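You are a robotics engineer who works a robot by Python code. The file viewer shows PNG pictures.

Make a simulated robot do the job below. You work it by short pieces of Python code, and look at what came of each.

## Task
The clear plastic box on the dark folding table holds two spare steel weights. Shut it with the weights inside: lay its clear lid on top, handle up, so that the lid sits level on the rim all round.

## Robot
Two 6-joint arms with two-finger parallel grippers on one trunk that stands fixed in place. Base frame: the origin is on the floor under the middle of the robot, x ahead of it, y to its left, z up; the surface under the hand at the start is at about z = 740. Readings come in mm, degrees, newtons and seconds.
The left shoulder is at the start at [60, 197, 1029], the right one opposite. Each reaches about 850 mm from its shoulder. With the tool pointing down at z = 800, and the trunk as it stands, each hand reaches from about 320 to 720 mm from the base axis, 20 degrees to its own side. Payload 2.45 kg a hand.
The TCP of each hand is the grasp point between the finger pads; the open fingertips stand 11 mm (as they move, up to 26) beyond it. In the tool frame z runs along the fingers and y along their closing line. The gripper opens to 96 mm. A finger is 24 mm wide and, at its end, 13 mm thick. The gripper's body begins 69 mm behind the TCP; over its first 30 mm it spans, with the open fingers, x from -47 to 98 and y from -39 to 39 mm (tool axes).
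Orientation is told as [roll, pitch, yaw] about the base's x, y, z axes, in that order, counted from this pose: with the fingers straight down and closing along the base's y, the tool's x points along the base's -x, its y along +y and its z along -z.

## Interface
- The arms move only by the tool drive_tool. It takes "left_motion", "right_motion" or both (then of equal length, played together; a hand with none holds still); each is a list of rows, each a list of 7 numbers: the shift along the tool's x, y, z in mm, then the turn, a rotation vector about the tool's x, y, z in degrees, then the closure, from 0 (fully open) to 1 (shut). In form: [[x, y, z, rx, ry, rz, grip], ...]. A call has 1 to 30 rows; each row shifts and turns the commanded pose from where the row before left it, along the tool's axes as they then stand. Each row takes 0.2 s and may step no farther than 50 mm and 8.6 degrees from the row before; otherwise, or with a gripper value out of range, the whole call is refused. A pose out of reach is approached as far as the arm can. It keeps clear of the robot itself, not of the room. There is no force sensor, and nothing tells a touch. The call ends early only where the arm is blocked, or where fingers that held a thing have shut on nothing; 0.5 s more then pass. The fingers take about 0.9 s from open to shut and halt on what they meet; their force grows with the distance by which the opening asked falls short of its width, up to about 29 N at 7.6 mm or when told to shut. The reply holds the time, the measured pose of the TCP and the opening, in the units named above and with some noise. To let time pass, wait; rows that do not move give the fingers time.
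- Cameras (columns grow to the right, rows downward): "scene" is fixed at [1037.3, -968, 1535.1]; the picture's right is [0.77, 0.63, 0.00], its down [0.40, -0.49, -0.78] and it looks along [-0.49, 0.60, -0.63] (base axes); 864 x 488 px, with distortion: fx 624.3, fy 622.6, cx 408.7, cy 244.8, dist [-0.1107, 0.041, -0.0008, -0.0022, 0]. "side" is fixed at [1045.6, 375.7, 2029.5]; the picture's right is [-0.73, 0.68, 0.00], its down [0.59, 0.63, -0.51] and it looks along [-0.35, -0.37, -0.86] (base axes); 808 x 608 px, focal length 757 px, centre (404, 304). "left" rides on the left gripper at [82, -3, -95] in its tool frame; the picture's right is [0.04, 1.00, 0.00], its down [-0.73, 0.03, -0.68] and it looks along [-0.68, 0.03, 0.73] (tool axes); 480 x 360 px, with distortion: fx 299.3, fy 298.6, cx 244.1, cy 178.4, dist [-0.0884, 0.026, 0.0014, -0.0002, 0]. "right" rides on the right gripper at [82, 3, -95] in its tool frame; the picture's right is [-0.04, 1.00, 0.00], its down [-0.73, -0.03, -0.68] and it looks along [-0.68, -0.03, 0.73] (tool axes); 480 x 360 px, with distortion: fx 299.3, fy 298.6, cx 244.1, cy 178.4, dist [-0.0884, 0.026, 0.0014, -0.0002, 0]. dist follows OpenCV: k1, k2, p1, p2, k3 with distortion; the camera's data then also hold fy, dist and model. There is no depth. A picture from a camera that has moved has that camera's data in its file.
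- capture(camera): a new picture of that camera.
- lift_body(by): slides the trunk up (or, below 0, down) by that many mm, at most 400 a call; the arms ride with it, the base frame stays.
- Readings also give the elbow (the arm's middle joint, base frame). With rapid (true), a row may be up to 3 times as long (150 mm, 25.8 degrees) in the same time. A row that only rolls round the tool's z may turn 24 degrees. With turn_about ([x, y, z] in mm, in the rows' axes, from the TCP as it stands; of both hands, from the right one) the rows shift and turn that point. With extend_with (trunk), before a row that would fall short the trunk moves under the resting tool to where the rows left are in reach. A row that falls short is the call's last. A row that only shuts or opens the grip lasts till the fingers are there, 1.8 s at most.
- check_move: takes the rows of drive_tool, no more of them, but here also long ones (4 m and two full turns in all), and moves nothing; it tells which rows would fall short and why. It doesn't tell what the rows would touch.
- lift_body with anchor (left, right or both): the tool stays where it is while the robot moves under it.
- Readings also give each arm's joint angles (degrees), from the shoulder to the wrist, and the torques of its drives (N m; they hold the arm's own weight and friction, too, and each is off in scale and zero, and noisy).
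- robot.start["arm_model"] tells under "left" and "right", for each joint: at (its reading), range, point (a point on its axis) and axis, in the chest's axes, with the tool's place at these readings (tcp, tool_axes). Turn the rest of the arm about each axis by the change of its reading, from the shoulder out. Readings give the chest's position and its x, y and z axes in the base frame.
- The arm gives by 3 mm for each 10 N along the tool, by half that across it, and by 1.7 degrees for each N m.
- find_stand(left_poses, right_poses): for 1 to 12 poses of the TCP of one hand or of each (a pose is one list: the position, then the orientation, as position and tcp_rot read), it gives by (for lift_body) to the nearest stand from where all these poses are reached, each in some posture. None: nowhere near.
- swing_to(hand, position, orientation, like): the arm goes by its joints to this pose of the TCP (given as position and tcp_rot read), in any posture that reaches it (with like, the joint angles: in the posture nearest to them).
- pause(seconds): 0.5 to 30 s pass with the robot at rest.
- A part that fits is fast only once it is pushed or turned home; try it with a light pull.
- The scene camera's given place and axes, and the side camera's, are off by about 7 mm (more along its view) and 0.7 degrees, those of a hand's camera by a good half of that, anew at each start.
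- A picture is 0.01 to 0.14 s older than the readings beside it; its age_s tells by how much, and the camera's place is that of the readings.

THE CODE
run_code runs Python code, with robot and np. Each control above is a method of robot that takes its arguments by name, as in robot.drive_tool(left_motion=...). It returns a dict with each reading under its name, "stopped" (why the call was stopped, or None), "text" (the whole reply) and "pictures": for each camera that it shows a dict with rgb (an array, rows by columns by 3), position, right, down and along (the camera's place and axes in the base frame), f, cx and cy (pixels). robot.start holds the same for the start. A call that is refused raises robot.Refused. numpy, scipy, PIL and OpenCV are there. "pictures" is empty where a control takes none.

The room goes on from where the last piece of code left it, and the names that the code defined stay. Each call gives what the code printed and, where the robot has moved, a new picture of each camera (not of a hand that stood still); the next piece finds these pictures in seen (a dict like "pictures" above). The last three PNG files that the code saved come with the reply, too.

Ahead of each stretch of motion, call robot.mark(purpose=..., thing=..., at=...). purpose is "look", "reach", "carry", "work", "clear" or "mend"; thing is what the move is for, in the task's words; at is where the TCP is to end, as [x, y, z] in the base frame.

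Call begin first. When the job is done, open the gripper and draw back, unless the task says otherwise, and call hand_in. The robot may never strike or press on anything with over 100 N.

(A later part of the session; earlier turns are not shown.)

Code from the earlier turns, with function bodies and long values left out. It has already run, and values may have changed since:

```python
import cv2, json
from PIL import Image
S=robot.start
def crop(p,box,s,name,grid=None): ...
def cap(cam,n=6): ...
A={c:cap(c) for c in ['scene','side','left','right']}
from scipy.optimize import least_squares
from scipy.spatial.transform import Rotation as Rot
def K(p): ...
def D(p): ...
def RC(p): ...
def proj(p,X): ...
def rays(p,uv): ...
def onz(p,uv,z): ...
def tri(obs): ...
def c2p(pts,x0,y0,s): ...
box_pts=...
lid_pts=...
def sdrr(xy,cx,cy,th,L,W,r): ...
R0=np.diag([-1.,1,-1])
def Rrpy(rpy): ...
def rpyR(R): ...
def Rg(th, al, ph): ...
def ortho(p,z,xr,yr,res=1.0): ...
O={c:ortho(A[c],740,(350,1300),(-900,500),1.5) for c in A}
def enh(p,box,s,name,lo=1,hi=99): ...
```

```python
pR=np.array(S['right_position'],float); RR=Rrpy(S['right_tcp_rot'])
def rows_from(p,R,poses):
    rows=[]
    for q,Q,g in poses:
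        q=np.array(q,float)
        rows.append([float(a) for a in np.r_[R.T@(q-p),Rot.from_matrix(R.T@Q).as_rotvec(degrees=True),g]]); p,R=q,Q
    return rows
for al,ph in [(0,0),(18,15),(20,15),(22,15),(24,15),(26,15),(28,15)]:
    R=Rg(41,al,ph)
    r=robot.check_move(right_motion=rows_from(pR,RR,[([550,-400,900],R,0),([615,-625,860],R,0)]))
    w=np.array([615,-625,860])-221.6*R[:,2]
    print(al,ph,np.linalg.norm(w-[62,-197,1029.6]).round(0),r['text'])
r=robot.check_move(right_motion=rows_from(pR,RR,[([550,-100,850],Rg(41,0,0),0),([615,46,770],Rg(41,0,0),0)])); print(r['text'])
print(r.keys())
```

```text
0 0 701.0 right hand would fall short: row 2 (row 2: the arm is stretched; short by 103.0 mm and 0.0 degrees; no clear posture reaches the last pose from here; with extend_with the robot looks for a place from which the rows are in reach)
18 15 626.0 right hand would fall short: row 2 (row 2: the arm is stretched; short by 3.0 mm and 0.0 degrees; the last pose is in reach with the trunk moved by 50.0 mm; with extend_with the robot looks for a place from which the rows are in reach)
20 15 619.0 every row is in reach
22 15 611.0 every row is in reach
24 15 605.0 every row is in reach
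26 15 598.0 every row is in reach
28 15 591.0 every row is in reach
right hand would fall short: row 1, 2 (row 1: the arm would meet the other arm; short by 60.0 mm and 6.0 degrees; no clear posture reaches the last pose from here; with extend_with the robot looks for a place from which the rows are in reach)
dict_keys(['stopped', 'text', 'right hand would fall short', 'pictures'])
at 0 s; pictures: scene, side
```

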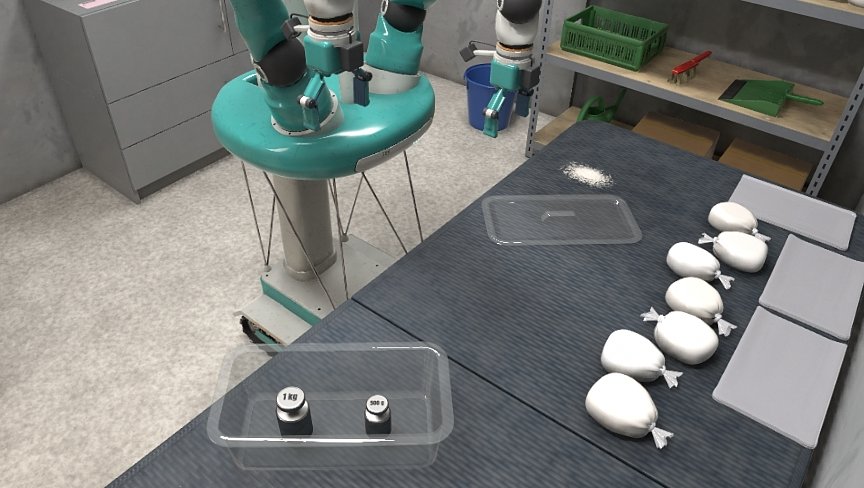

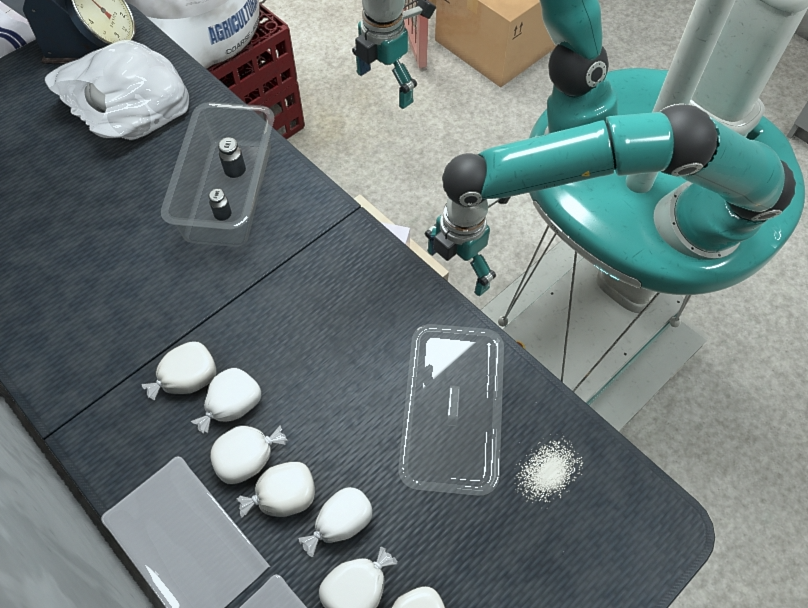

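```python
def adj(p,q):
    # q: shift in camera axes (mm), rotvec in camera axes (deg)
    R=RC(p); Rn=R@Rot.from_rotvec(q[3:6],degrees=True).as_matrix()
    o=dict(p); o['position']=p['position']+R@q[:3]; o['right'],o['down'],o['along']=Rn.T; return o
# seam points (dark line), from ortho images
def seam(p,y0,xr):
    o=ortho(p,740,xr,(y0-30,y0+30),0.5).astype(float).mean(2); out=[]
    for i in range(0,o.shape[0]-60,80):
        pr=o[i:i+60].mean(0)
        if pr.min()<3: continue
        j=pr.argmin()
        if j<14 or j>105: continue
        w=np.clip(np.median(pr)-pr[j-12:j+13]-0.35*(np.median(pr)-pr[j]),0,None)
        out.append([xr[0]+(i+29.5)*.5,y0-30+.5*(j-12+(w*np.arange(25)).sum()/w.sum()),740])
    return np.array(out)
seam_pts={}
for c,xr in [('scene',(600,1150)),('side',(450,1150)),('right',(460,1150)),('left',(700,840))]:
    s=seam(A[c],-408,xr); print(c,s[:,:2].round(1).tolist()); seam_pts[c]=proj(A[c],s)
crop(A['right'],(390,30,480,210),7,'a.png')
crop(A['left'],(290,68,355,138),16,'b.png')
enh(A['side'],(435,378,475,433),20,'c.png',1,95)
```

```text
scene [[654.8, -398.1], [694.8, -398.6], [734.8, -398.7], [774.8, -399.0], [814.8, -399.2], [854.8, -399.4], [894.8, -399.5], [934.8, -399.6], [974.8, -399.8]]
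side [[464.8, -419.4], [504.8, -419.1], [544.8, -418.8], [584.8, -418.5], [624.8, -418.3], [664.8, -418.0], [704.8, -417.7], [744.8, -417.5], [784.8, -417.2], [824.8, -417.0], [864.8, -416.7], [904.8, -416.4], [944.8, -416.1], [984.8, -415.8], [1024.8, -415.6], [1064.8, -415.3], [1104.8, -415.0]]
right [[474.8, -401.9], [514.8, -402.0], [554.8, -402.0], [594.8, -402.1], [634.8, -402.3], [674.8, -402.1], [714.8, -402.0], [754.8, -402.2], [794.8, -402.6], [834.8, -402.8], [874.8, -402.7], [914.8, -402.5], [954.8, -402.1], [994.8, -401.9], [1034.8, -402.7], [1074.8, -402.9], [1114.8, -402.6]]
left [[754.8, -399.3], [794.8, -399.2]]
at 0 s; pictures: a.png, b.png, c.png
```

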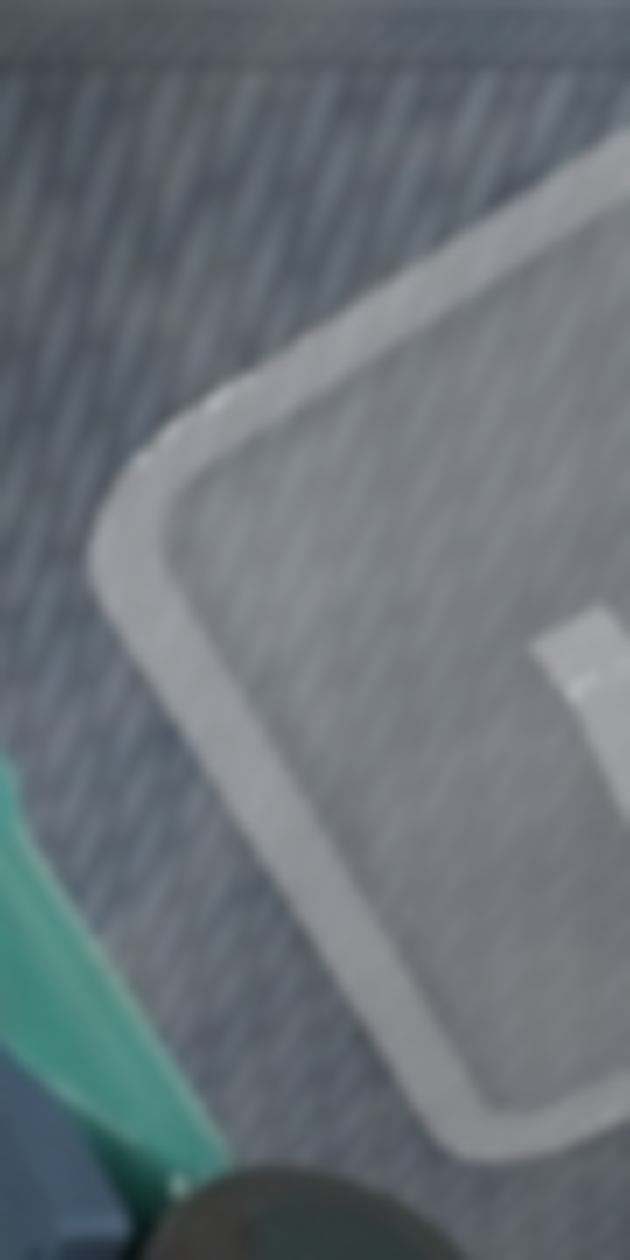

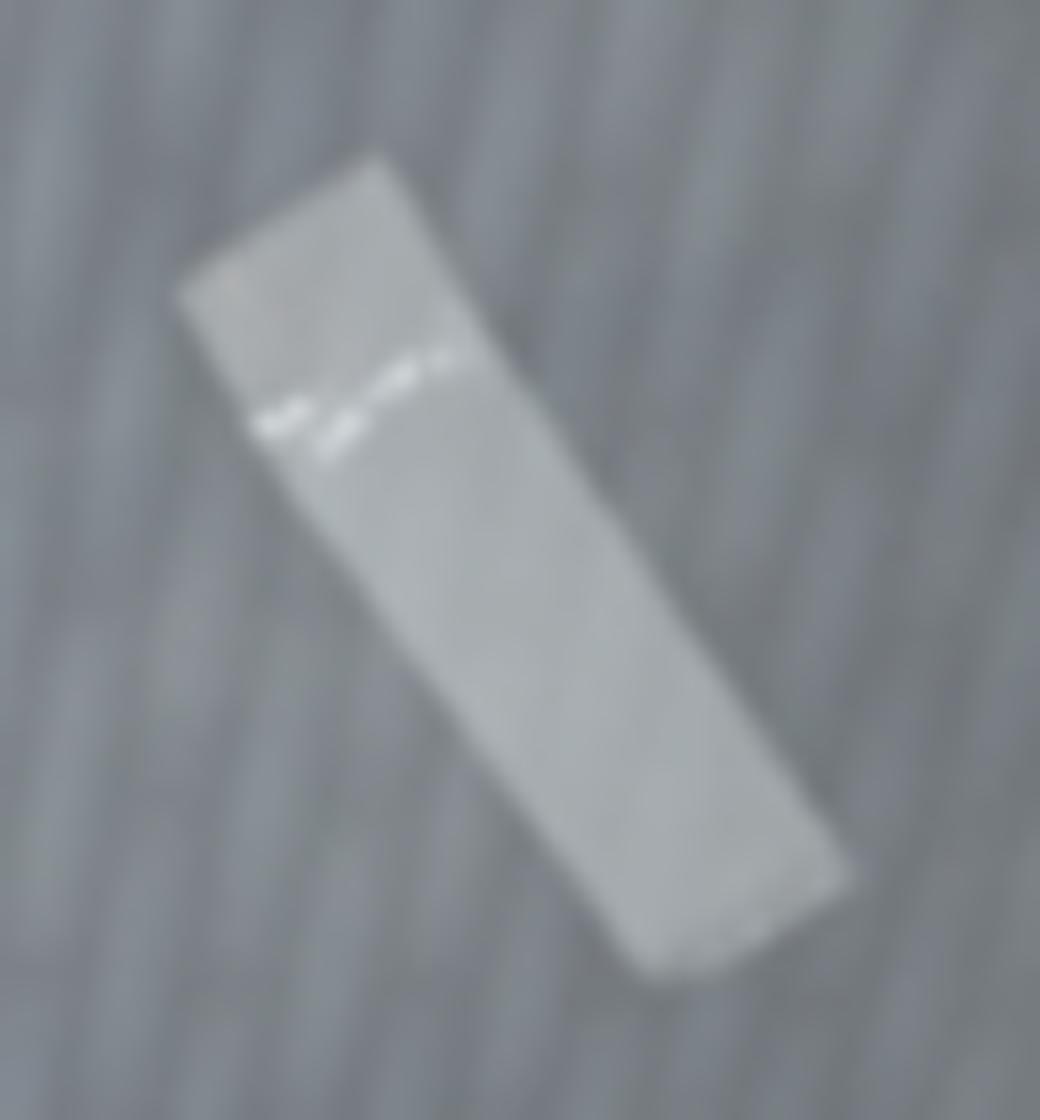

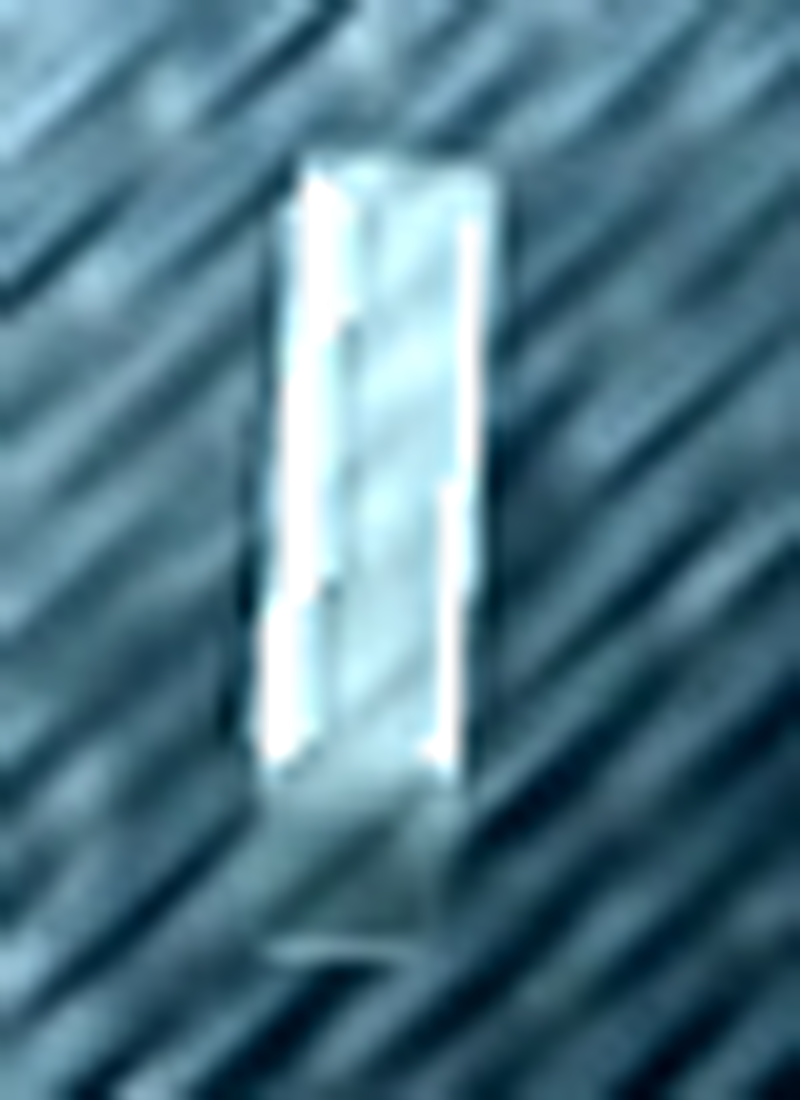

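```python
lid_pts['right']=c2p([(620,131),(420,266),(220,392),(120,485),(87,555),(115,640),(260,870),(420,1115),(490,1163),(610,1130)],390,30,7)
cams=['scene','side','left','right']
sig={'scene':[5,5,9,.5,.5,.5],'side':[5,5,9,.5,.5,.5],'left':[2.5,2.5,4,.3,.3,.3],'right':[2.5,2.5,4,.3,.3,.3]}
pt_obs=[{'scene':c2p([(503,386)],190,320,5),'side':c2p([(582,417)],145,85,7),'right':c2p([(360,583)],0,55,6)},
        {'scene':c2p([(937,417)],190,320,5),'side':c2p([(502,768)],145,85,7)}]
tex=[]
def res(x):
    C={c:adj(A[c],x[6*i:6*i+6]) for i,c in enumerate(cams)}
    b=x[24:31];l=x[31:38];sy,sk,zt=x[38:41];P=x[41:47].reshape(2,3)
    r=[x[6*i:6*i+6]/sig[c] for i,c in enumerate(cams)]
    for c in box_pts: r.append(sdrr(onz(C[c],box_pts[c],b[6]),*b[:6])/0.8)
    for c in lid_pts: r.append(sdrr(onz(C[c],lid_pts[c],l[6]),*l[:6])/0.8)
    for c in seam_pts:
        X=onz(C[c],seam_pts[c],zt); r.append((X[:,1]-sy-sk*(X[:,0]-800)/1000)/1.0)
    for o,X in zip(pt_obs,P):
        for c in o: r.append((proj(C[c],X)-o[c]).ravel()/0.4)
    for c1,u1,c2,u2 in tex: r.append((onz(C[c1],u1,zt)-onz(C[c2],u2,zt))[:,:2].ravel()/1.0)
    r.append([(zt-740)/3])
    return np.concatenate(r)
x0=np.r_[np.zeros(24),615,-625,41,325,176,34,843,615,46,41,325,176,34,750,-402,0,740,573,-661,832,666,-587,823]
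r=least_squares(res,x0); x=r.x
np.set_printoptions(suppress=True,linewidth=160,precision=2)
sd=np.sqrt(np.diag(np.linalg.inv(r.jac.T@r.jac)))
print(x[:24].reshape(4,6));print(x[24:31],sd[24:31]);print(x[31:38],sd[31:38]);print(x[38:],np.std(r.fun))
C={c:adj(A[c],x[6*i:6*i+6]) for i,c in enumerate(cams)}
def hp(o,s1=1.5,s2=14):
    g=o.astype(np.float32).mean(2); return (cv2.GaussianBlur(g,(0,0),s1)/(cv2.GaussianBlur(g,(0,0),s2)+1)-1)
O={c:ortho(C[c],x[40],(420,900),(-520,280),1) for c in A}
H={c:np.clip(128+hp(O[c])*700,0,255).astype(np.uint8) for c in O}
Image.fromarray(np.vstack([np.hstack([H['scene'],H['side']]),np.hstack([H['right'],H['left']])])).save('a.png')
# handle corners
print('foot -u -v',tri([(C['scene'],c2p([(268,478)],530,200,22)),(C['left'],c2p([(175,292)],290,68,16)),(C['right'],c2p([(527,647)],390,30,7))]))
print('foot -u +v',tri([(C['scene'],c2p([(235,365)],530,200,22)),(C['left'],c2p([(380,150)],290,68,16)),(C['right'],c2p([(604,600)],390,30,7))]))
print('top +u +v',tri([(C['scene'],c2p([(955,240)],530,200,22)),(C['left'],c2p([(852,870)],290,68,16)),(C['side'],c2p([(465,780)],435,378,20))]))
print('top -u +v',tri([(C['scene'],c2p([(365,243)],530,200,22)),(C['left'],c2p([(485,335)],290,68,16)),(C['side'],c2p([(500,175)],435,378,20))]))
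```

```text
[[ 0.62  4.02  4.78 -0.14 -0.06 -0.29]
 [-5.04  0.93  6.27 -0.48  0.24  0.05]
 [-0.72  0.61 -3.86 -0.1   0.13 -0.15]
 [ 1.78 -0.33 -1.96  0.15 -0.24 -0.31]]
[ 621.06 -621.9    41.27  323.25  176.98   34.11  837.14] [2.33 2.55 0.18 1.48 0.85 0.78 1.96]
[617.45  49.72  41.45 323.68 175.63  34.68 744.35] [2.34 2.18 0.18 1.45 0.86 0.75 2.17]
[-403.02    1.12  739.54  575.6  -661.31  823.21  666.62 -583.4   807.69] 0.8390852235284043
foot -u -v (array([592.9 ,  15.69, 743.69]), [array([ 0.1, -0. ]), array([-0.2, -0.3]), array([0.1, 0.1])])
foot -u +v (array([580.59,  29.95, 743.06]), [array([-0.1,  0. ]), array([ 0.4, -0.5]), array([-0.3,  0.5])])
top +u +v (array([632.92,  75.22, 757.33]), [array([0.2, 0. ]), array([-0.2, -0.1]), array([ 0.2, -0.1])])
top -u +v (array([589.14,  36.35, 757.77]), [array([-0. ,  0.1]), array([0. , 0.3]), array([ 0.2, -0.1])])
at 0 s; pictures: a.png
```

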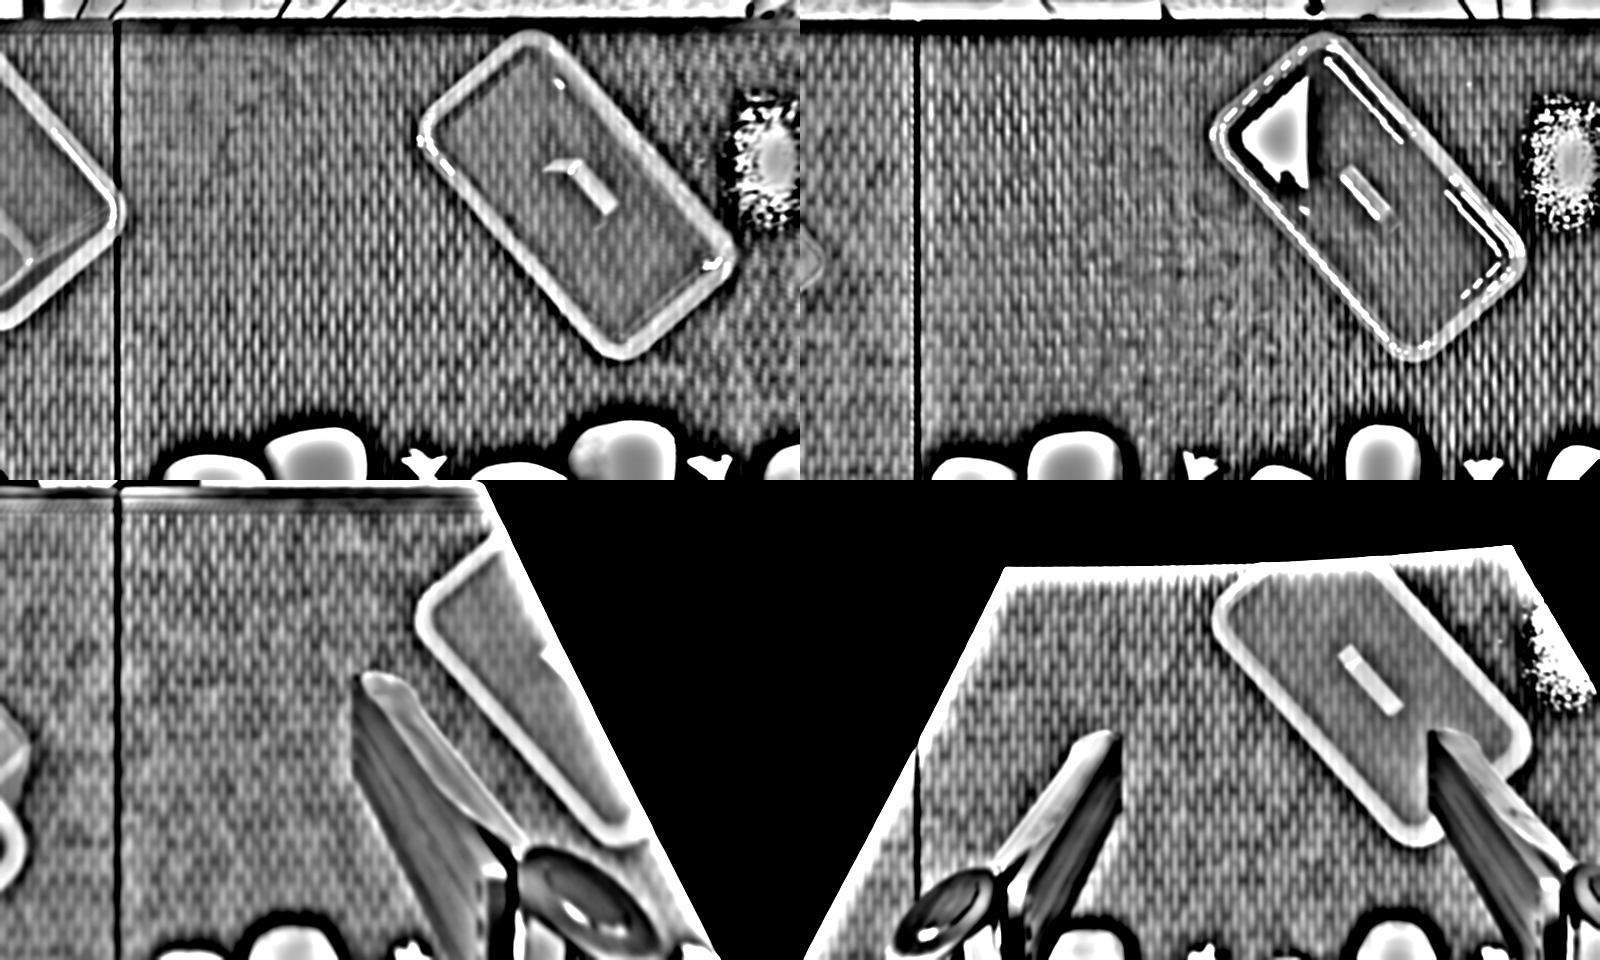

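```python
def plane_view(p,o,a,b,ar,br,res):
    As=np.arange(ar[0],ar[1],res);Bs=np.arange(br[0],br[1],res)
    AA,BB=np.meshgrid(As,Bs); P=o+AA.reshape(-1,1)*a+BB.reshape(-1,1)*b
    uv=proj(p,P).astype(np.float32)
    return cv2.remap(p['rgb'],uv[:,0].reshape(AA.shape),uv[:,1].reshape(AA.shape),cv2.INTER_CUBIC)
def gridded(im,ar,br,res,step=10):
    im=im.copy()
    for a in np.arange(np.ceil(ar[0]/step)*step,ar[1],step):
        for b in np.arange(np.ceil(br[0]/step)*step,br[1],step):
            cv2.drawMarker(im,(int(round((a-ar[0])/res)),int(round((b-br[0])/res))),(255,255,0),cv2.MARKER_CROSS,7,1)
        cv2.putText(im,str(int(a)),(int((a-ar[0])/res)-10,12),0,.45,(255,0,0),1)
    for b in np.arange(np.ceil(br[0]/step)*step,br[1],step): cv2.putText(im,str(int(b)),(0,int((b-br[0])/res)+4),0,.45,(255,0,0),1)
    return im
pL=np.array(S['left_position'],float); RL=Rrpy(S['left_tcp_rot'])
rowsim=[]
for c,p,R in [('right',pR,RR),('left',pL,RL)]:
    print(c,R.T@(A[c]['position']-p),R.T@(C[c]['position']-p)); print(R.T@RC(A[c]))
    ims=[]
    for ar in [(-75,-35),(35,75)]:
        ims.append(gridded(plane_view(C[c],p+12*R[:,0],R[:,1],R[:,2],ar,(-40,25),.1),ar,(-40,25),.1,5))
    for s in [-1,1]:
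        ims.append(gridded(plane_view(C[c],p+s*48*R[:,1],R[:,0],R[:,2],(-22,22),(-40,25),.1),(-22,22),(-40,25),.1,5))
    rowsim.append(np.hstack(ims))
Image.fromarray(np.vstack(rowsim)).save('a.png')
crop(A['side'],(345,20,435,115),11,'b.png')
crop(A['side'],(415,205,505,300),11,'c.png')
```

```text
right [ 82.2    2.17 -95.9 ] [ 83.7    4.01 -97.11]
[[-0.04 -0.73 -0.68]
 [ 1.   -0.03 -0.03]
 [ 0.   -0.68  0.73]]
left [ 80.59  -3.24 -95.8 ] [ 82.73  -4.05 -99.05]
[[ 0.04 -0.73 -0.68]
 [ 1.    0.03  0.03]
 [ 0.   -0.68  0.73]]
at 0 s; pictures: a.png, b.png, c.png
```

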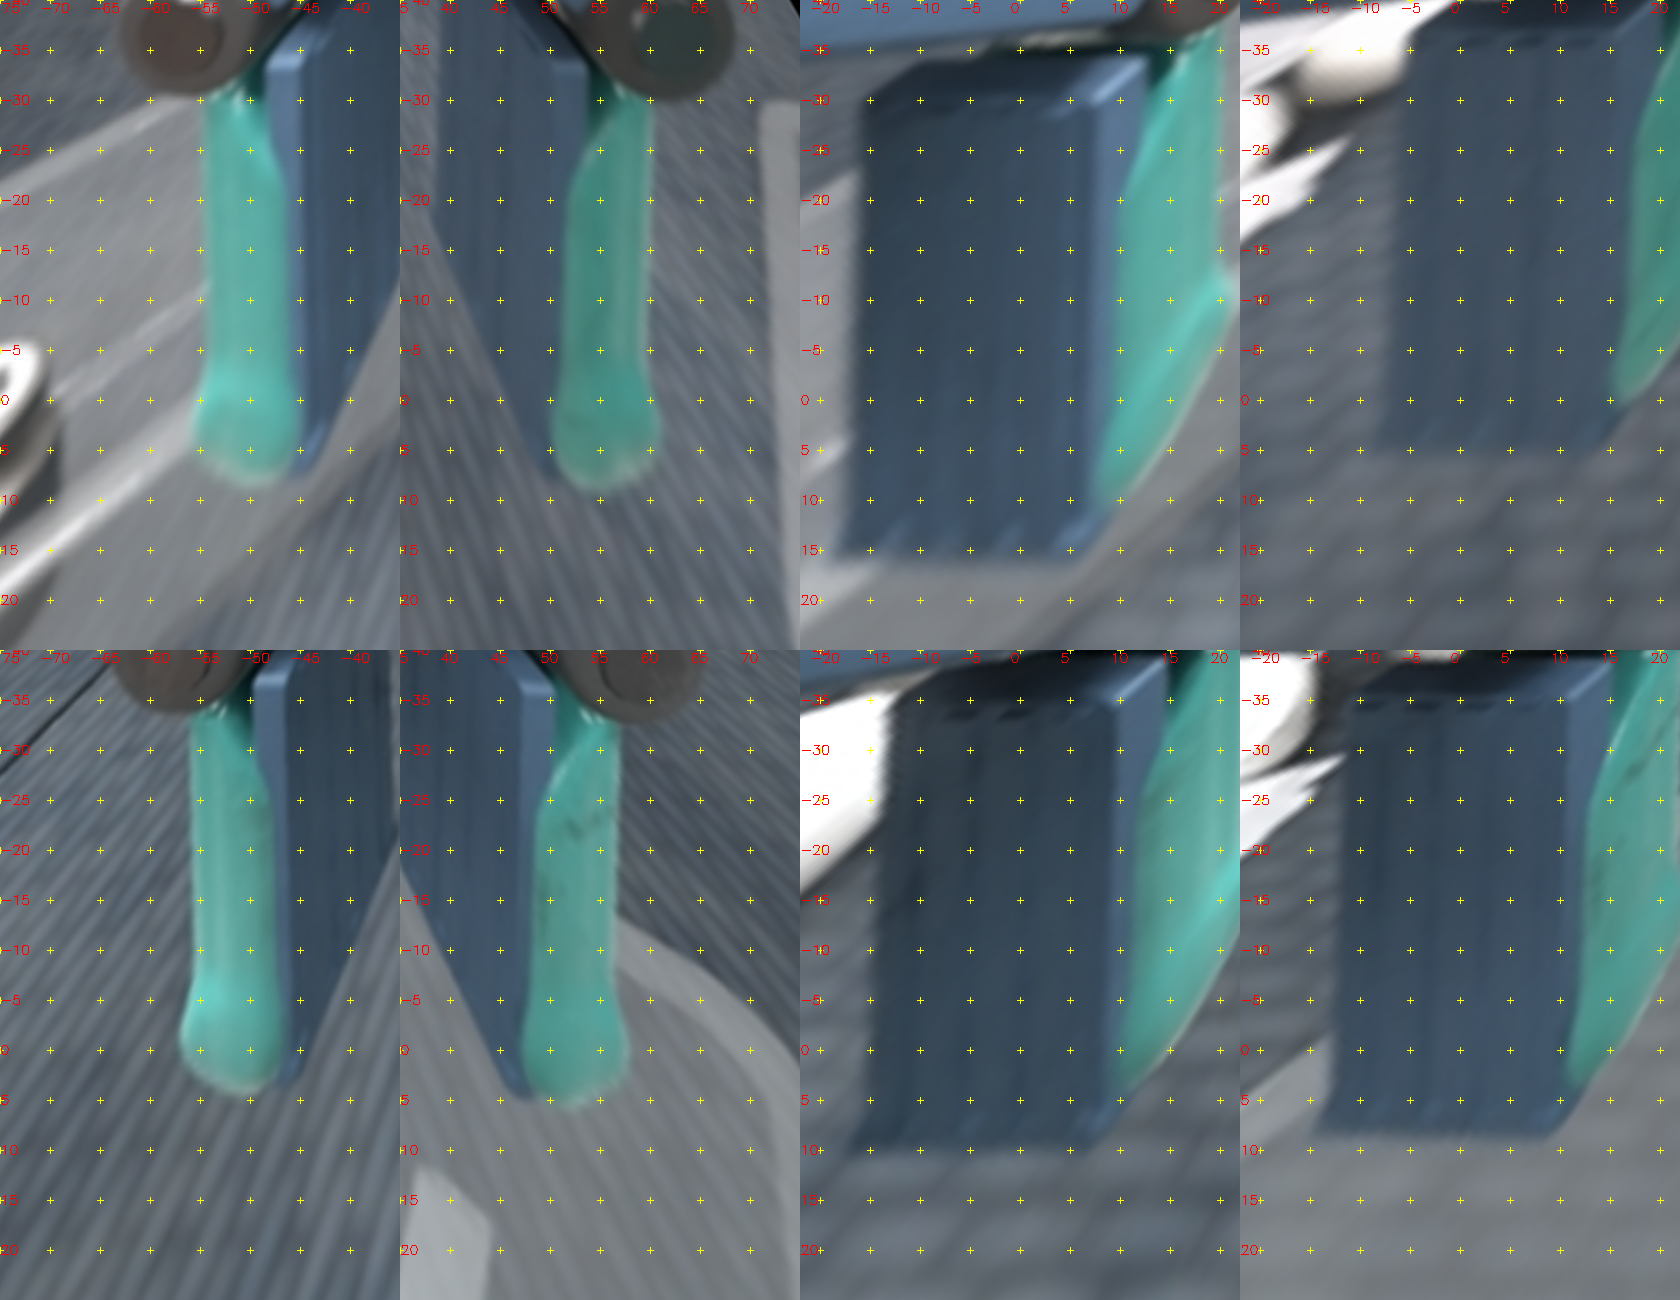

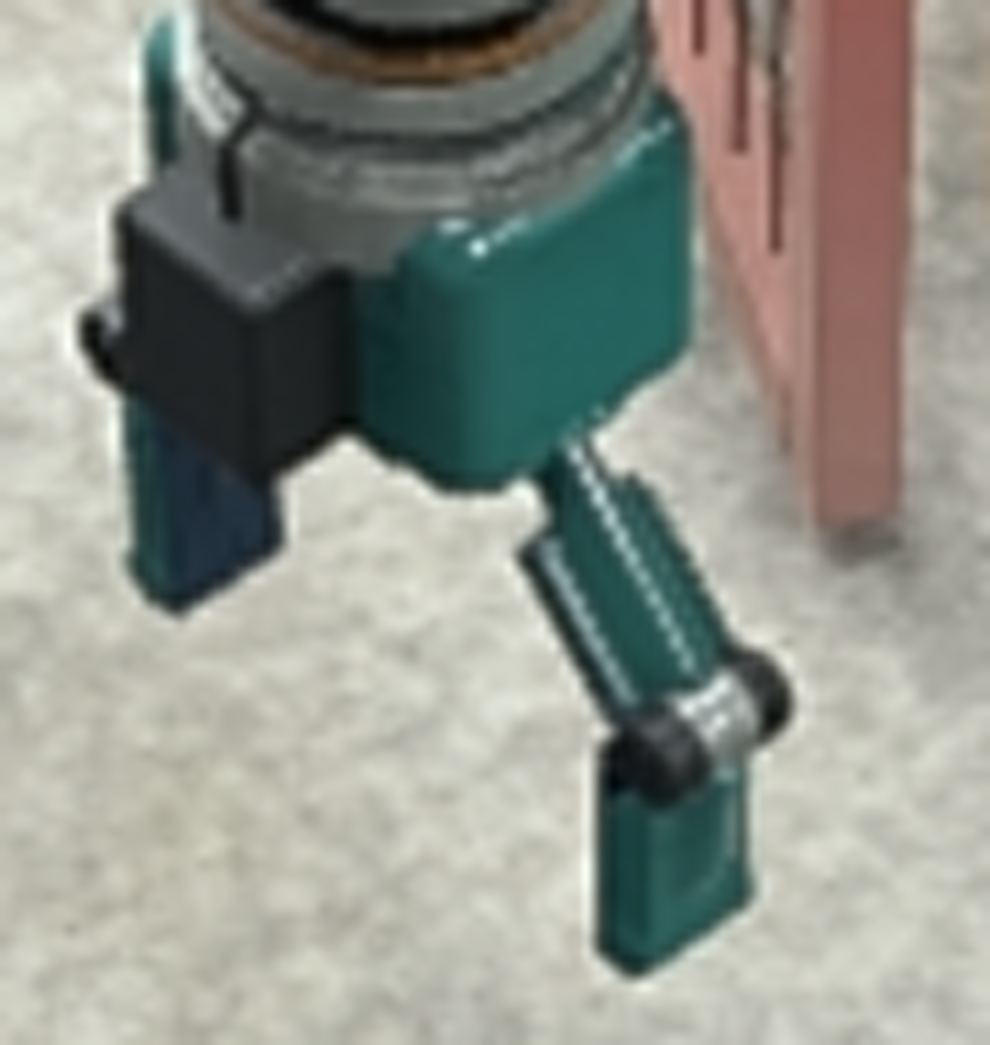

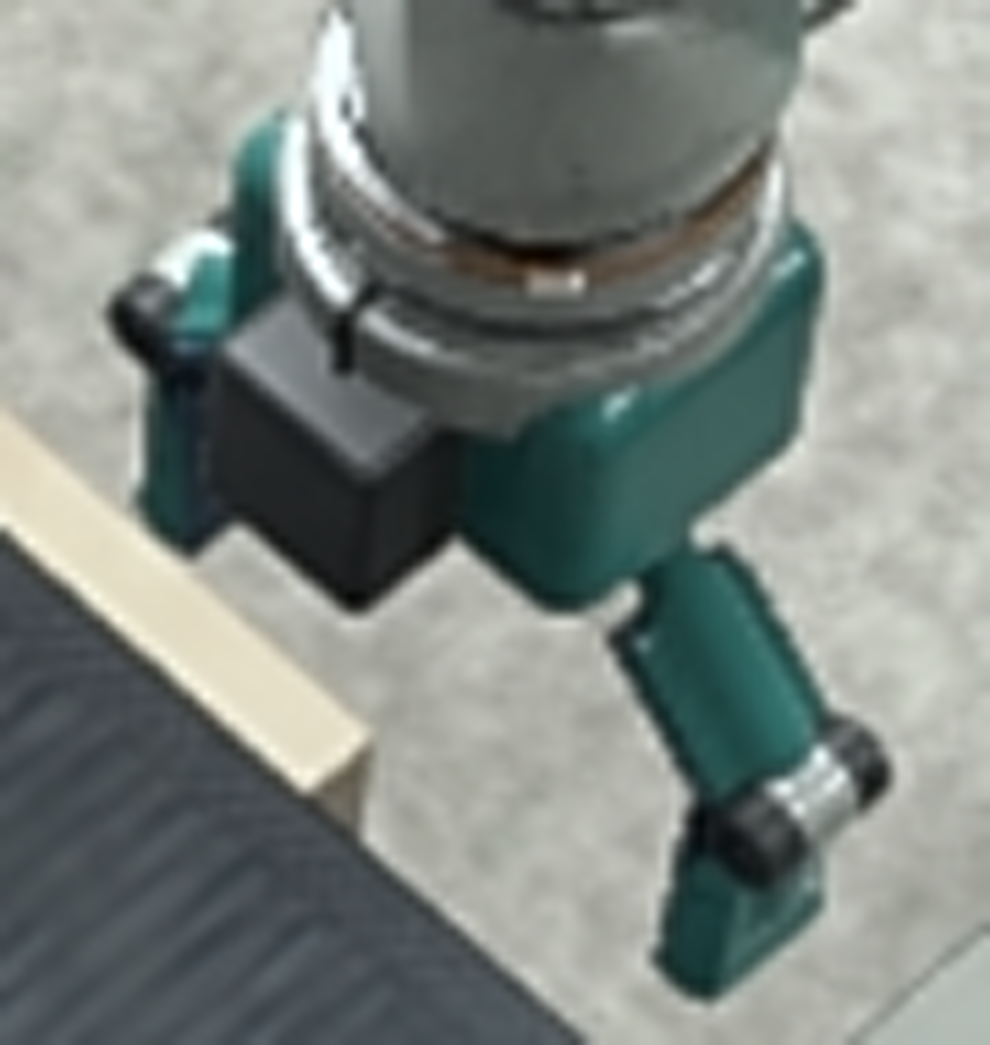

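```python
from scipy.spatial.transform import Slerp
def sm(t): t=np.clip(t,0,1); return t*t*(3-2*t)
def slerp(Ra,Rb,s): return Ra@Rot.from_rotvec(s*Rot.from_matrix(Ra.T@Rb).as_rotvec()).as_matrix()
def bez(P,n,ease=sm):
    from math import comb
    P=np.array(P,float);k=len(P)-1;t=np.linspace(0,1,600)[:,None]
    B=sum(comb(k,i)*t**i*(1-t)**(k-i)*P[i] for i in range(k+1))
    s=np.r_[0,np.cumsum(np.linalg.norm(np.diff(B,axis=0),axis=1))]
    e=ease(np.arange(1,n+1)/n)
    return np.stack([np.interp(e*s[-1],s,B[:,j]) for j in range(3)],1),e
def stat(rows):
    a=np.array(rows);return np.linalg.norm(a[:,:3],axis=1).max().round(1),np.linalg.norm(a[:,3:6],axis=1).max().round(1)
AL=21.0
RG=Rg(41.4,AL,0); Hc=np.array([617.3,49.3,756.])
pG=Hc-19*RG[:,2]; pPre=pG-45*RG[:,2]
print(pG,pPre,rpyR(RG))
cR=[pR.copy(),R0.copy()]; cL=[pL.copy(),R0.copy()]
n=21
Pr,e=bez([cR[0],[480,-170,1020],pPre-110*RG[:,2],pPre],n)
posesR=[(Pr[i],slerp(cR[1],RG,sm((i+1)/(n-3))),0.64*sm((i-4)/12)) for i in range(n)]
pLp=np.array([420,380,1020.])
Pl,e=bez([cL[0],[510,170,1000],pLp],n,lambda t:sm(t*n/16))
posesL=[(Pl[i],cL[1],0) for i in range(n)]
rR=rows_from(*cR,posesR); rL=rows_from(*cL,posesL); print(stat(rR),stat(rL))
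print(robot.check_move(left_motion=rL,right_motion=rR)['text'])
# the rest of the job, in long rows
pB=pG+[621-617.4,-622-49.7,95]
more=[(pG,RG,.7),(pG+[0,-20,100],RG,.7),([610,-330,925],RG,.7),(pB+[-10,20,40],RG,.7),(pB+[0,0,20],RG,.7),(pB,RG,.7),(pB+[4,-3,0],RG,.7)]
print(pB,robot.check_move(left_motion=rL+[[0]*7]*len(more),right_motion=rows_from(*cR,posesR+more))['text'])
```

```text
[612.8   54.41 773.74] [602.13  66.5  815.75] [-21.    0.   41.4]
(np.float64(41.0), np.float64(3.8)) (np.float64(42.0), np.float64(0.0))
right hand would fall short: row 17, 18, 19 (row 17: the arm would meet the robot's body; short by 21.0 mm and 1.0 degrees; no clear posture reaches the last pose from here; it does with the tool turned by [9.0, -11.0, 5.0] degrees about the base axes; with extend_with the robot looks for a place from which the rows are in reach)
[ 616.4  -617.29  868.74] right hand would fall short: row 17, 18, 19, 20, 21, 22, 23 (row 17: the arm would meet the robot's body; short by 21.0 mm and 1.0 degrees; another posture of the arm reaches the last pose; with extend_with the robot looks for a place from which the rows are in reach)
at 0 s; pictures: scene, side
```

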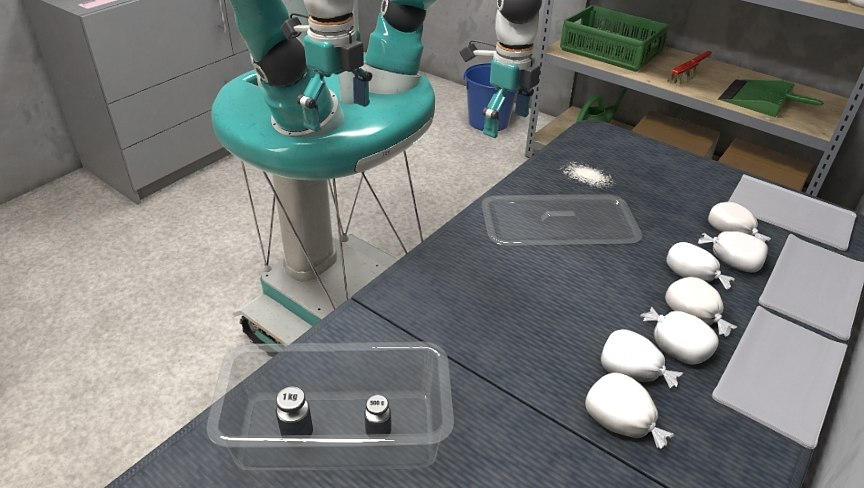

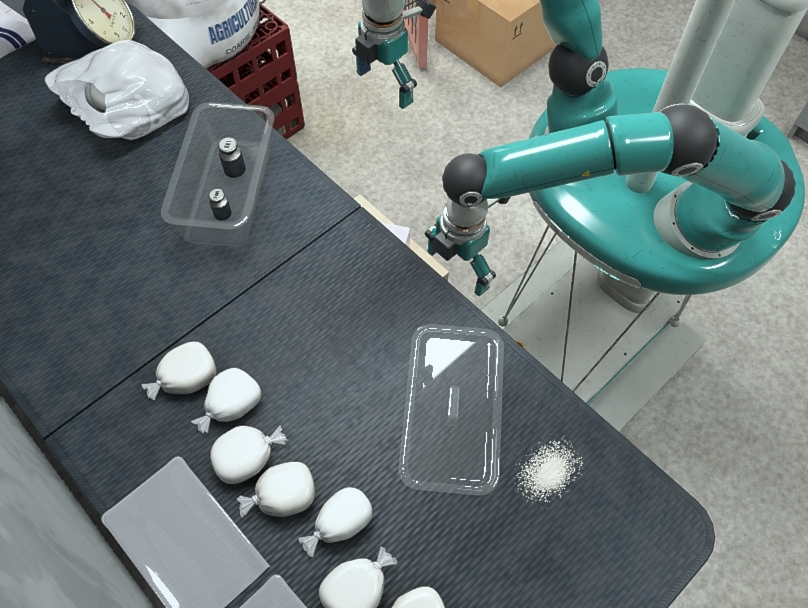

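```python
AM=S['arm_model']['right']; chest=np.array(S['chest position']); CA=np.array(S['chest axes']).T
def fk(q,AM=AM,dz=0):
    T=np.eye(4);pts=[]
    for i in range(7):
        a=np.array(AM['axis'][i]);p=np.array(AM['point'][i]); pts.append(T[:3,:3]@p+T[:3,3])
        if np.linalg.norm(a)<.5: continue
        R=Rot.from_rotvec(a/np.linalg.norm(a)*np.radians(q[i]-AM['at'][i])).as_matrix()
        M=np.eye(4);M[:3,:3]=R;M[:3,3]=p-R@p;T=T@M
    f=lambda v:CA@v+chest+[0,0,dz]
    return f(T[:3,:3]@AM['tcp']+T[:3,3]),CA@T[:3,:3]@np.array(AM['tool_axes']).T,np.array([f(v) for v in pts])
def ik(p,R,q0,dz=0):
    def f(q):
        a,B,_=fk(q,dz=dz); return np.r_[a-p,5*Rot.from_matrix(R.T@B).as_rotvec(degrees=True),q[2]]
    r=least_squares(f,q0); return r.x,np.abs(r.fun).max()
q=np.array(S['right_joint angles'])
for i,(p,R,g) in enumerate(posesR+more):
    q,er=ik(p,R,q); pts=fk(q)[2]; print(i+1,p.round(0),q.round(0),'elbow',pts[3].round(0),'wrist',pts[5].round(0),round(er,1))
for al,ph in [(21,0),(20,5),(19,10),(19,15),(19,20),(15,0),(10,0),(0,0)]:
    R=Rg(41.4,al,ph); p=Hc-19*R[:,2]
    t=robot.check_move(left_motion=rows_from(*cL,[(pLp,R0,0)])+[[0]*7]*2,right_motion=[[0]*7]+rows_from(*cR,[([600,-200,800],R,.64),(p,R,.64)]))['text']
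    print(al,ph,(p-221.6*R[:,2]).round(0),t[:260])
```

```text
1 [ 397. -361. 1085.] [ 10.   3.   0.  97. -20.  77.  -6.] elbow [ 114. -319. 1339.] wrist [ 396. -360. 1307.] 0.0
2 [ 401. -352. 1082.] [  8.   3.  -0.  98. -21.  76.  -5.] elbow [ 116. -318. 1339.] wrist [ 400. -349. 1303.] 0.0
3 [ 407. -337. 1077.] [  6.   4.  -0. 100. -22.  75.  -3.] elbow [ 121. -316. 1339.] wrist [ 405. -331. 1298.] 0.0
4 [ 416. -317. 1070.] [  2.   5.   0. 101. -24.  73.  -1.] elbow [ 128. -313. 1339.] wrist [ 412. -307. 1291.] 0.0
5 [ 426. -292. 1061.] [ -2.   7.  -0. 102. -25.  71.   2.] elbow [ 139. -307. 1338.] wrist [ 419. -278. 1282.] 0.0
6 [ 437. -265. 1051.] [ -6.  10.   0. 103. -27.  69.   5.] elbow [ 153. -299. 1337.] wrist [ 428. -245. 1272.] 0.0
7 [ 450. -234. 1039.] [-10.  13.  -0. 104. -29.  67.   8.] elbow [ 171. -288. 1335.] wrist [ 437. -209. 1259.] 0.0
8 [ 464. -201. 1027.] [-14.  17.   0. 103. -31.  66.  11.] elbow [ 191. -272. 1331.] wrist [ 447. -171. 1246.] 0.0
9 [ 478. -167. 1013.] [-18.  22.  -0. 102. -33.  64.  14.] elbow [ 213. -252. 1325.] wrist [ 457. -132. 1230.] 0.0
10 [ 492. -132.  997.] [-22.  28.  -0.  99. -35.  63.  16.] elbow [ 235. -228. 1317.] wrist [ 466.  -92. 1214.] 0.0
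11 [507. -98. 981.] [-25.  33.   0.  96. -37.  63.  17.] elbow [ 255. -202. 1305.] wrist [ 476.  -53. 1196.] 0.0
12 [521. -64. 964.] [-28.  39.  -0.  92. -38.  62.  18.] elbow [ 274. -174. 1290.] wrist [ 486.  -15. 1177.] 0.0
13 [535. -32. 946.] [-30.  45.   0.  86. -39.  63.  18.] elbow [ 291. -146. 1271.] wrist [ 496.   20. 1158.] 0.0
14 [549.  -2. 927.] [-31.  52.  -0.  81. -40.  63.  17.] elbow [ 304. -119. 1250.] wrist [ 505.   52. 1137.] 0.0
15 [562.  23. 907.] [-33.  58.  -0.  74. -41.  64.  16.] elbow [ 316.  -95. 1226.] wrist [ 515.   80. 1116.] 0.0
16 [574.  44. 886.] [-33.  63.   0.  68. -42.  65.  15.] elbow [ 325.  -75. 1201.] wrist [ 524.  103. 1094.] 0.0
17 [584.  59. 865.] [-33.  68.   0.  62. -42.  65.  13.] elbow [ 332.  -60. 1176.] wrist [ 532.  118. 1072.] 0.0
18 [593.  67. 846.] [-33.  72.   0.  58. -42.  65.  13.] elbow [ 338.  -51. 1154.] wrist [ 540.  127. 1053.] 0.0
19 [598.  69. 830.] [-32.  75.   0.  55. -42.  65.  12.] elbow [ 342.  -47. 1139.] wrist [ 546.  128. 1036.] 0.0
20 [601.  67. 819.] [-32.  76.   0.  54. -43.  64.  12.] elbow [ 345.  -46. 1131.] wrist [ 549.  127. 1026.] 0.0
21 [602.  67. 816.] [-32.  77.   0.  54. -43.  64.  12.] elbow [ 346.  -47. 1129.] wrist [ 550.  126. 1023.] 0.0
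22 [613.  54. 774.] [-29.  81.  -0.  52. -45.  61.  12.] elbow [ 356.  -49. 1100.] wrist [560. 114. 981.] 0.0
23 [613.  34. 874.] [-30.  69.  -0.  57. -42.  67.   8.] elbow [ 343.  -73. 1167.] wrist [ 560.   94. 1081.] 0.0
Traceback (most recent call last):
  File "code11", line 18, in <module>
    q,er=ik(p,R,q); pts=fk(q)[2]; print(i+1,p.round(0),q.round(0),'elbow',pts[3].round(0),'wrist',pts[5].round(0),round(er,1))
                                            ^^^^^^^
AttributeError: 'list' object has no attribute 'round'. Did you mean: 'count'?
at 0 s; pictures: none, as the robot has not moved
```

```python
def probe(poses,pl=pLp):
    return robot.check_move(left_motion=rows_from(*cL,[(pl,R0,0)])+[[0]*7]*len(poses),right_motion=[[0]*7]+rows_from(*cR,poses))['text']
for al,ph in [(21,0),(20,5),(19,10),(19,15),(19,20),(15,0),(10,0),(0,0)]:
    R=Rg(41.4,al,ph); p=Hc-19*R[:,2]
    t=probe([([600,-200,800],R,.64),(p,R,.64)])
    print(al,ph,(p-221.6*R[:,2]).round(0),ik(p,R,[-29,81,0,52,-45,61,12])[0].round(0),t[:260])
for dz in [0,20,40,80,150]:
  for dy in [0,-15,-30,-50]:
    p=pG+[0,dy,dz]; q=ik(p,RG,[-29,81,0,52,-45,61,12])[0]
    print(dz,dy,q.round(0),fk(q)[2][3].round(0),probe([([600,-200,800+dz],RG,.64),(p,RG,.64)])[:120])
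```

```text
21 0 [560. 114. 981.] [-29.  81.   0.  52. -45.  61.  12.] right hand would fall short: row 3 (row 3: the arm would meet the robot's body; short by 11.0 mm and 0.0 degrees; no clear posture reaches the last pose from here; with extend_with the robot looks for a place from which the rows are in reach)
20 5 [547.  97. 981.] [-28.  77.   0.  62. -48.  52.  17.] every row is in reach
19 10 [535.  80. 980.] [-27.  73.  -0.  70. -52.  44.  21.] every row is in reach
19 15 [521.  65. 976.] [-26.  70.   0.  77. -60.  36.  29.] every row is in reach
19 20 [507.  50. 970.] [-25.  68.   0.  83. -72.  30.  40.] every row is in reach
15 0 [576.  96. 988.] [-27.  81.  -0.  49. -38.  61.   6.] every row is in reach
10 0 [590.  81. 993.] [-25.  81.  -0.  47. -32.  62.   0.] every row is in reach
0 0 [617.  49. 997.] [-22.  83.  -0.  39. -20.  67. -10.] every row is in reach
0 0 [-29.  81.   0.  52. -45.  61.  12.] [ 356.  -49. 1100.] right hand would fall short: row 3 (row 3: the arm would meet the robot's body; short by 11.0 mm and 0.0 degrees; no cle
0 -15 [-28.  79.   0.  56. -46.  59.  13.] [ 359.  -60. 1110.] every row is in reach
0 -30 [-26.  77.   0.  59. -47.  57.  14.] [ 361.  -71. 1118.] every row is in reach
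0 -50 [-25.  75.  -0.  64. -49.  55.  15.] [ 364.  -85. 1128.] every row is in reach
20 0 [-30.  79.   0.  52. -44.  62.  11.] [ 354.  -51. 1113.] right hand would fall short: row 3 (row 3: the arm would meet the robot's body; short by 9.0 mm and 0.0 degrees; no clea
20 -15 [-28.  77.   0.  56. -45.  60.  12.] [ 356.  -62. 1122.] every row is in reach
20 -30 [-27.  75.   0.  60. -46.  59.  13.] [ 358.  -73. 1131.] every row is in reach
20 -50 [-25.  73.  -0.  64. -48.  57.  13.] [ 360.  -88. 1141.] every row is in reach
40 0 [-30.  77.  -0.  53. -43.  64.  11.] [ 351.  -53. 1125.] right hand would fall short: row 3 (row 3: the arm would meet the robot's body; short by 9.0 mm and 0.0 degrees; no clea
40 -15 [-29.  75.  -0.  57. -44.  62.  11.] [ 353.  -64. 1134.] every row is in reach
40 -30 [-28.  73.   0.  60. -45.  60.  12.] [ 354.  -75. 1143.] every row is in reach
40 -50 [-26.  70.   0.  65. -47.  58.  12.] [ 356.  -90. 1152.] every row is in reach
80 0 [-31.  74.  -0.  52. -42.  68.   8.] [ 345.  -56. 1145.] right hand would fall short: row 3 (row 3: the arm would meet the robot's body; short by 9.0 mm and 0.0 degrees; no clea
80 -15 [-30.  71.   0.  56. -42.  66.   9.] [ 346.  -68. 1155.] every row is in reach
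80 -30 [-29.  69.   0.  60. -43.  64.   9.] [ 347.  -79. 1164.] every row is in reach
80 -50 [-27.  67.   0.  64. -45.  62.  10.] [ 348.  -93. 1174.] every row is in reach
150 0 [-33.  69.  -0.  48. -39.  75.   4.] [ 334.  -59. 1171.] right hand would fall short: row 3 (row 3: the arm would meet the robot's body; short by 12.0 mm and 0.0 degrees; no cle
150 -15 [-32.  67.   0.  52. -40.  73.   4.] [ 334.  -71. 1182.] every row is in reach
150 -30 [-31.  64.  -0.  56. -40.  71.   4.] [ 334.  -82. 1191.] every row is in reach
150 -50 [-29.  62.  -0.  61. -41.  69.   5.] [ 333.  -97. 1202.] every row is in reach
at 0 s; pictures: scene, side
```

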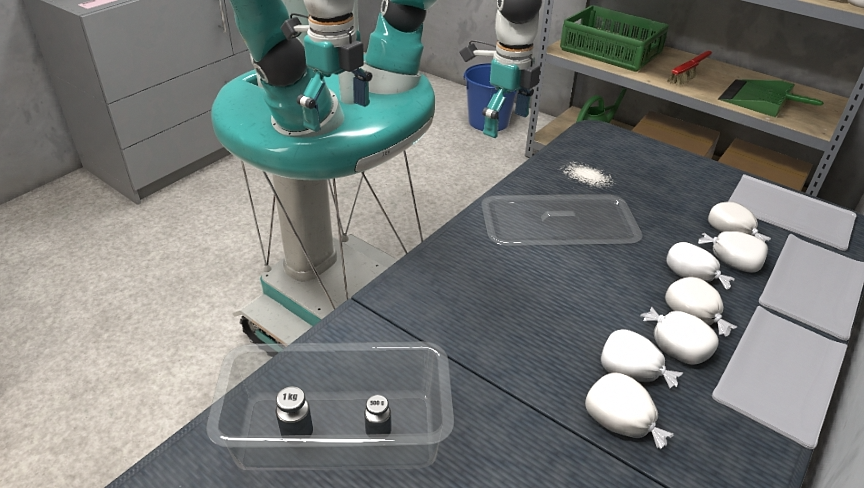

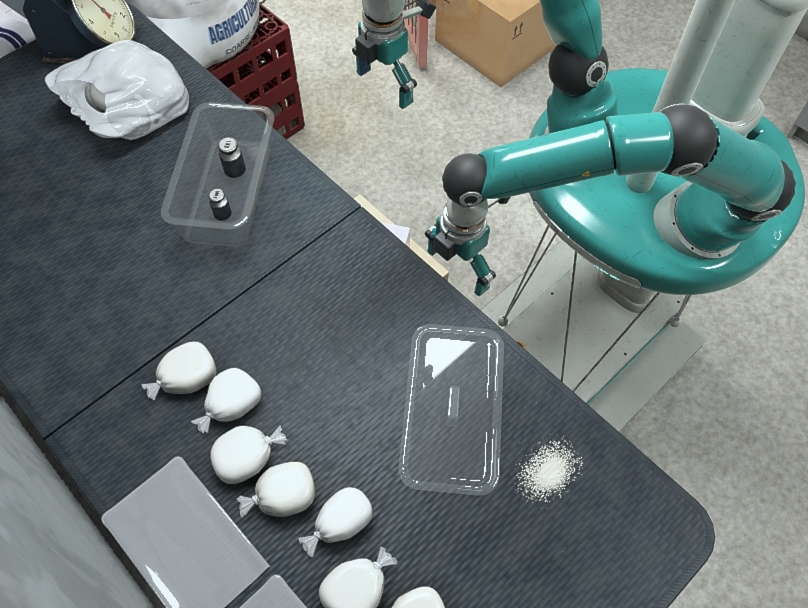

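```python
U=np.array([np.cos(np.radians(41.4)),np.sin(np.radians(41.4)),0]); V=np.array([-U[1],U[0],0]); Z=np.array([0,0,1.])
def margin(p,R,d,via):
    lo,hi=-20,30
    for _ in range(6):
        m=(lo+hi)/2
        if 'every row' in probe([(via,R,.64),(p+(m-30)*d,R,.64),(p+m*d,R,.64)]): lo=m
        else: hi=m
    return round(lo,1)
dB=np.array([621-617.4,-622-49.7,95]); rad=np.array([.8,-.6,0])
for al,ph,du in [(20,3,-5),(20,4,-5),(20,5,0),(20,5,-5),(19,5,-5),(19,4,-5),(19,7,-5)]:
    R=Rg(41.4,al,ph); p=Hc+du*U-19*R[:,2]
    print(al,ph,du,'lid',[margin(p+dz*Z,R,np.array([0,1.,0]),[600,-200,800]) for dz in (0,40)],'box',[margin(p+dB+dz*Z,R,rad,[550,-400,900]) for dz in (0,25)],ik(p+dB,R,[30,60,0,40,-20,61,12])[0].round(0))
```

```text
20 3 -5 lid [8.1, 8.9] box [5.8, 2.7] [ 34.  62.   0.  25. -19.  61. -75.]
20 4 -5 lid [11.2, 12.0] box [6.6, 3.4] [ 35.  61.   0.  27. -18.  60. -75.]
20 5 0 lid [10.5, 12.0] box [5.8, 3.4] [ 35.  62.   0.  26. -17.  60. -76.]
20 5 -5 lid [13.6, 15.2] box [6.6, 4.2] [ 35.  61.  -0.  28. -17.  59. -76.]
19 5 -5 lid [16.7, 17.5] box [3.4, 0.3] [ 35.  64.   0.  20. -16.  65. -78.]
19 4 -5 lid [13.6, 15.2] box [1.9, -0.5] [ 35.  66.  -0.  17. -17.  66. -77.]
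19 7 -5 lid [22.2, 23.8] box [4.2, 1.9] [ 36.  63.   0.  23. -13.  62. -79.]
at 0 s; pictures: scene, side
```

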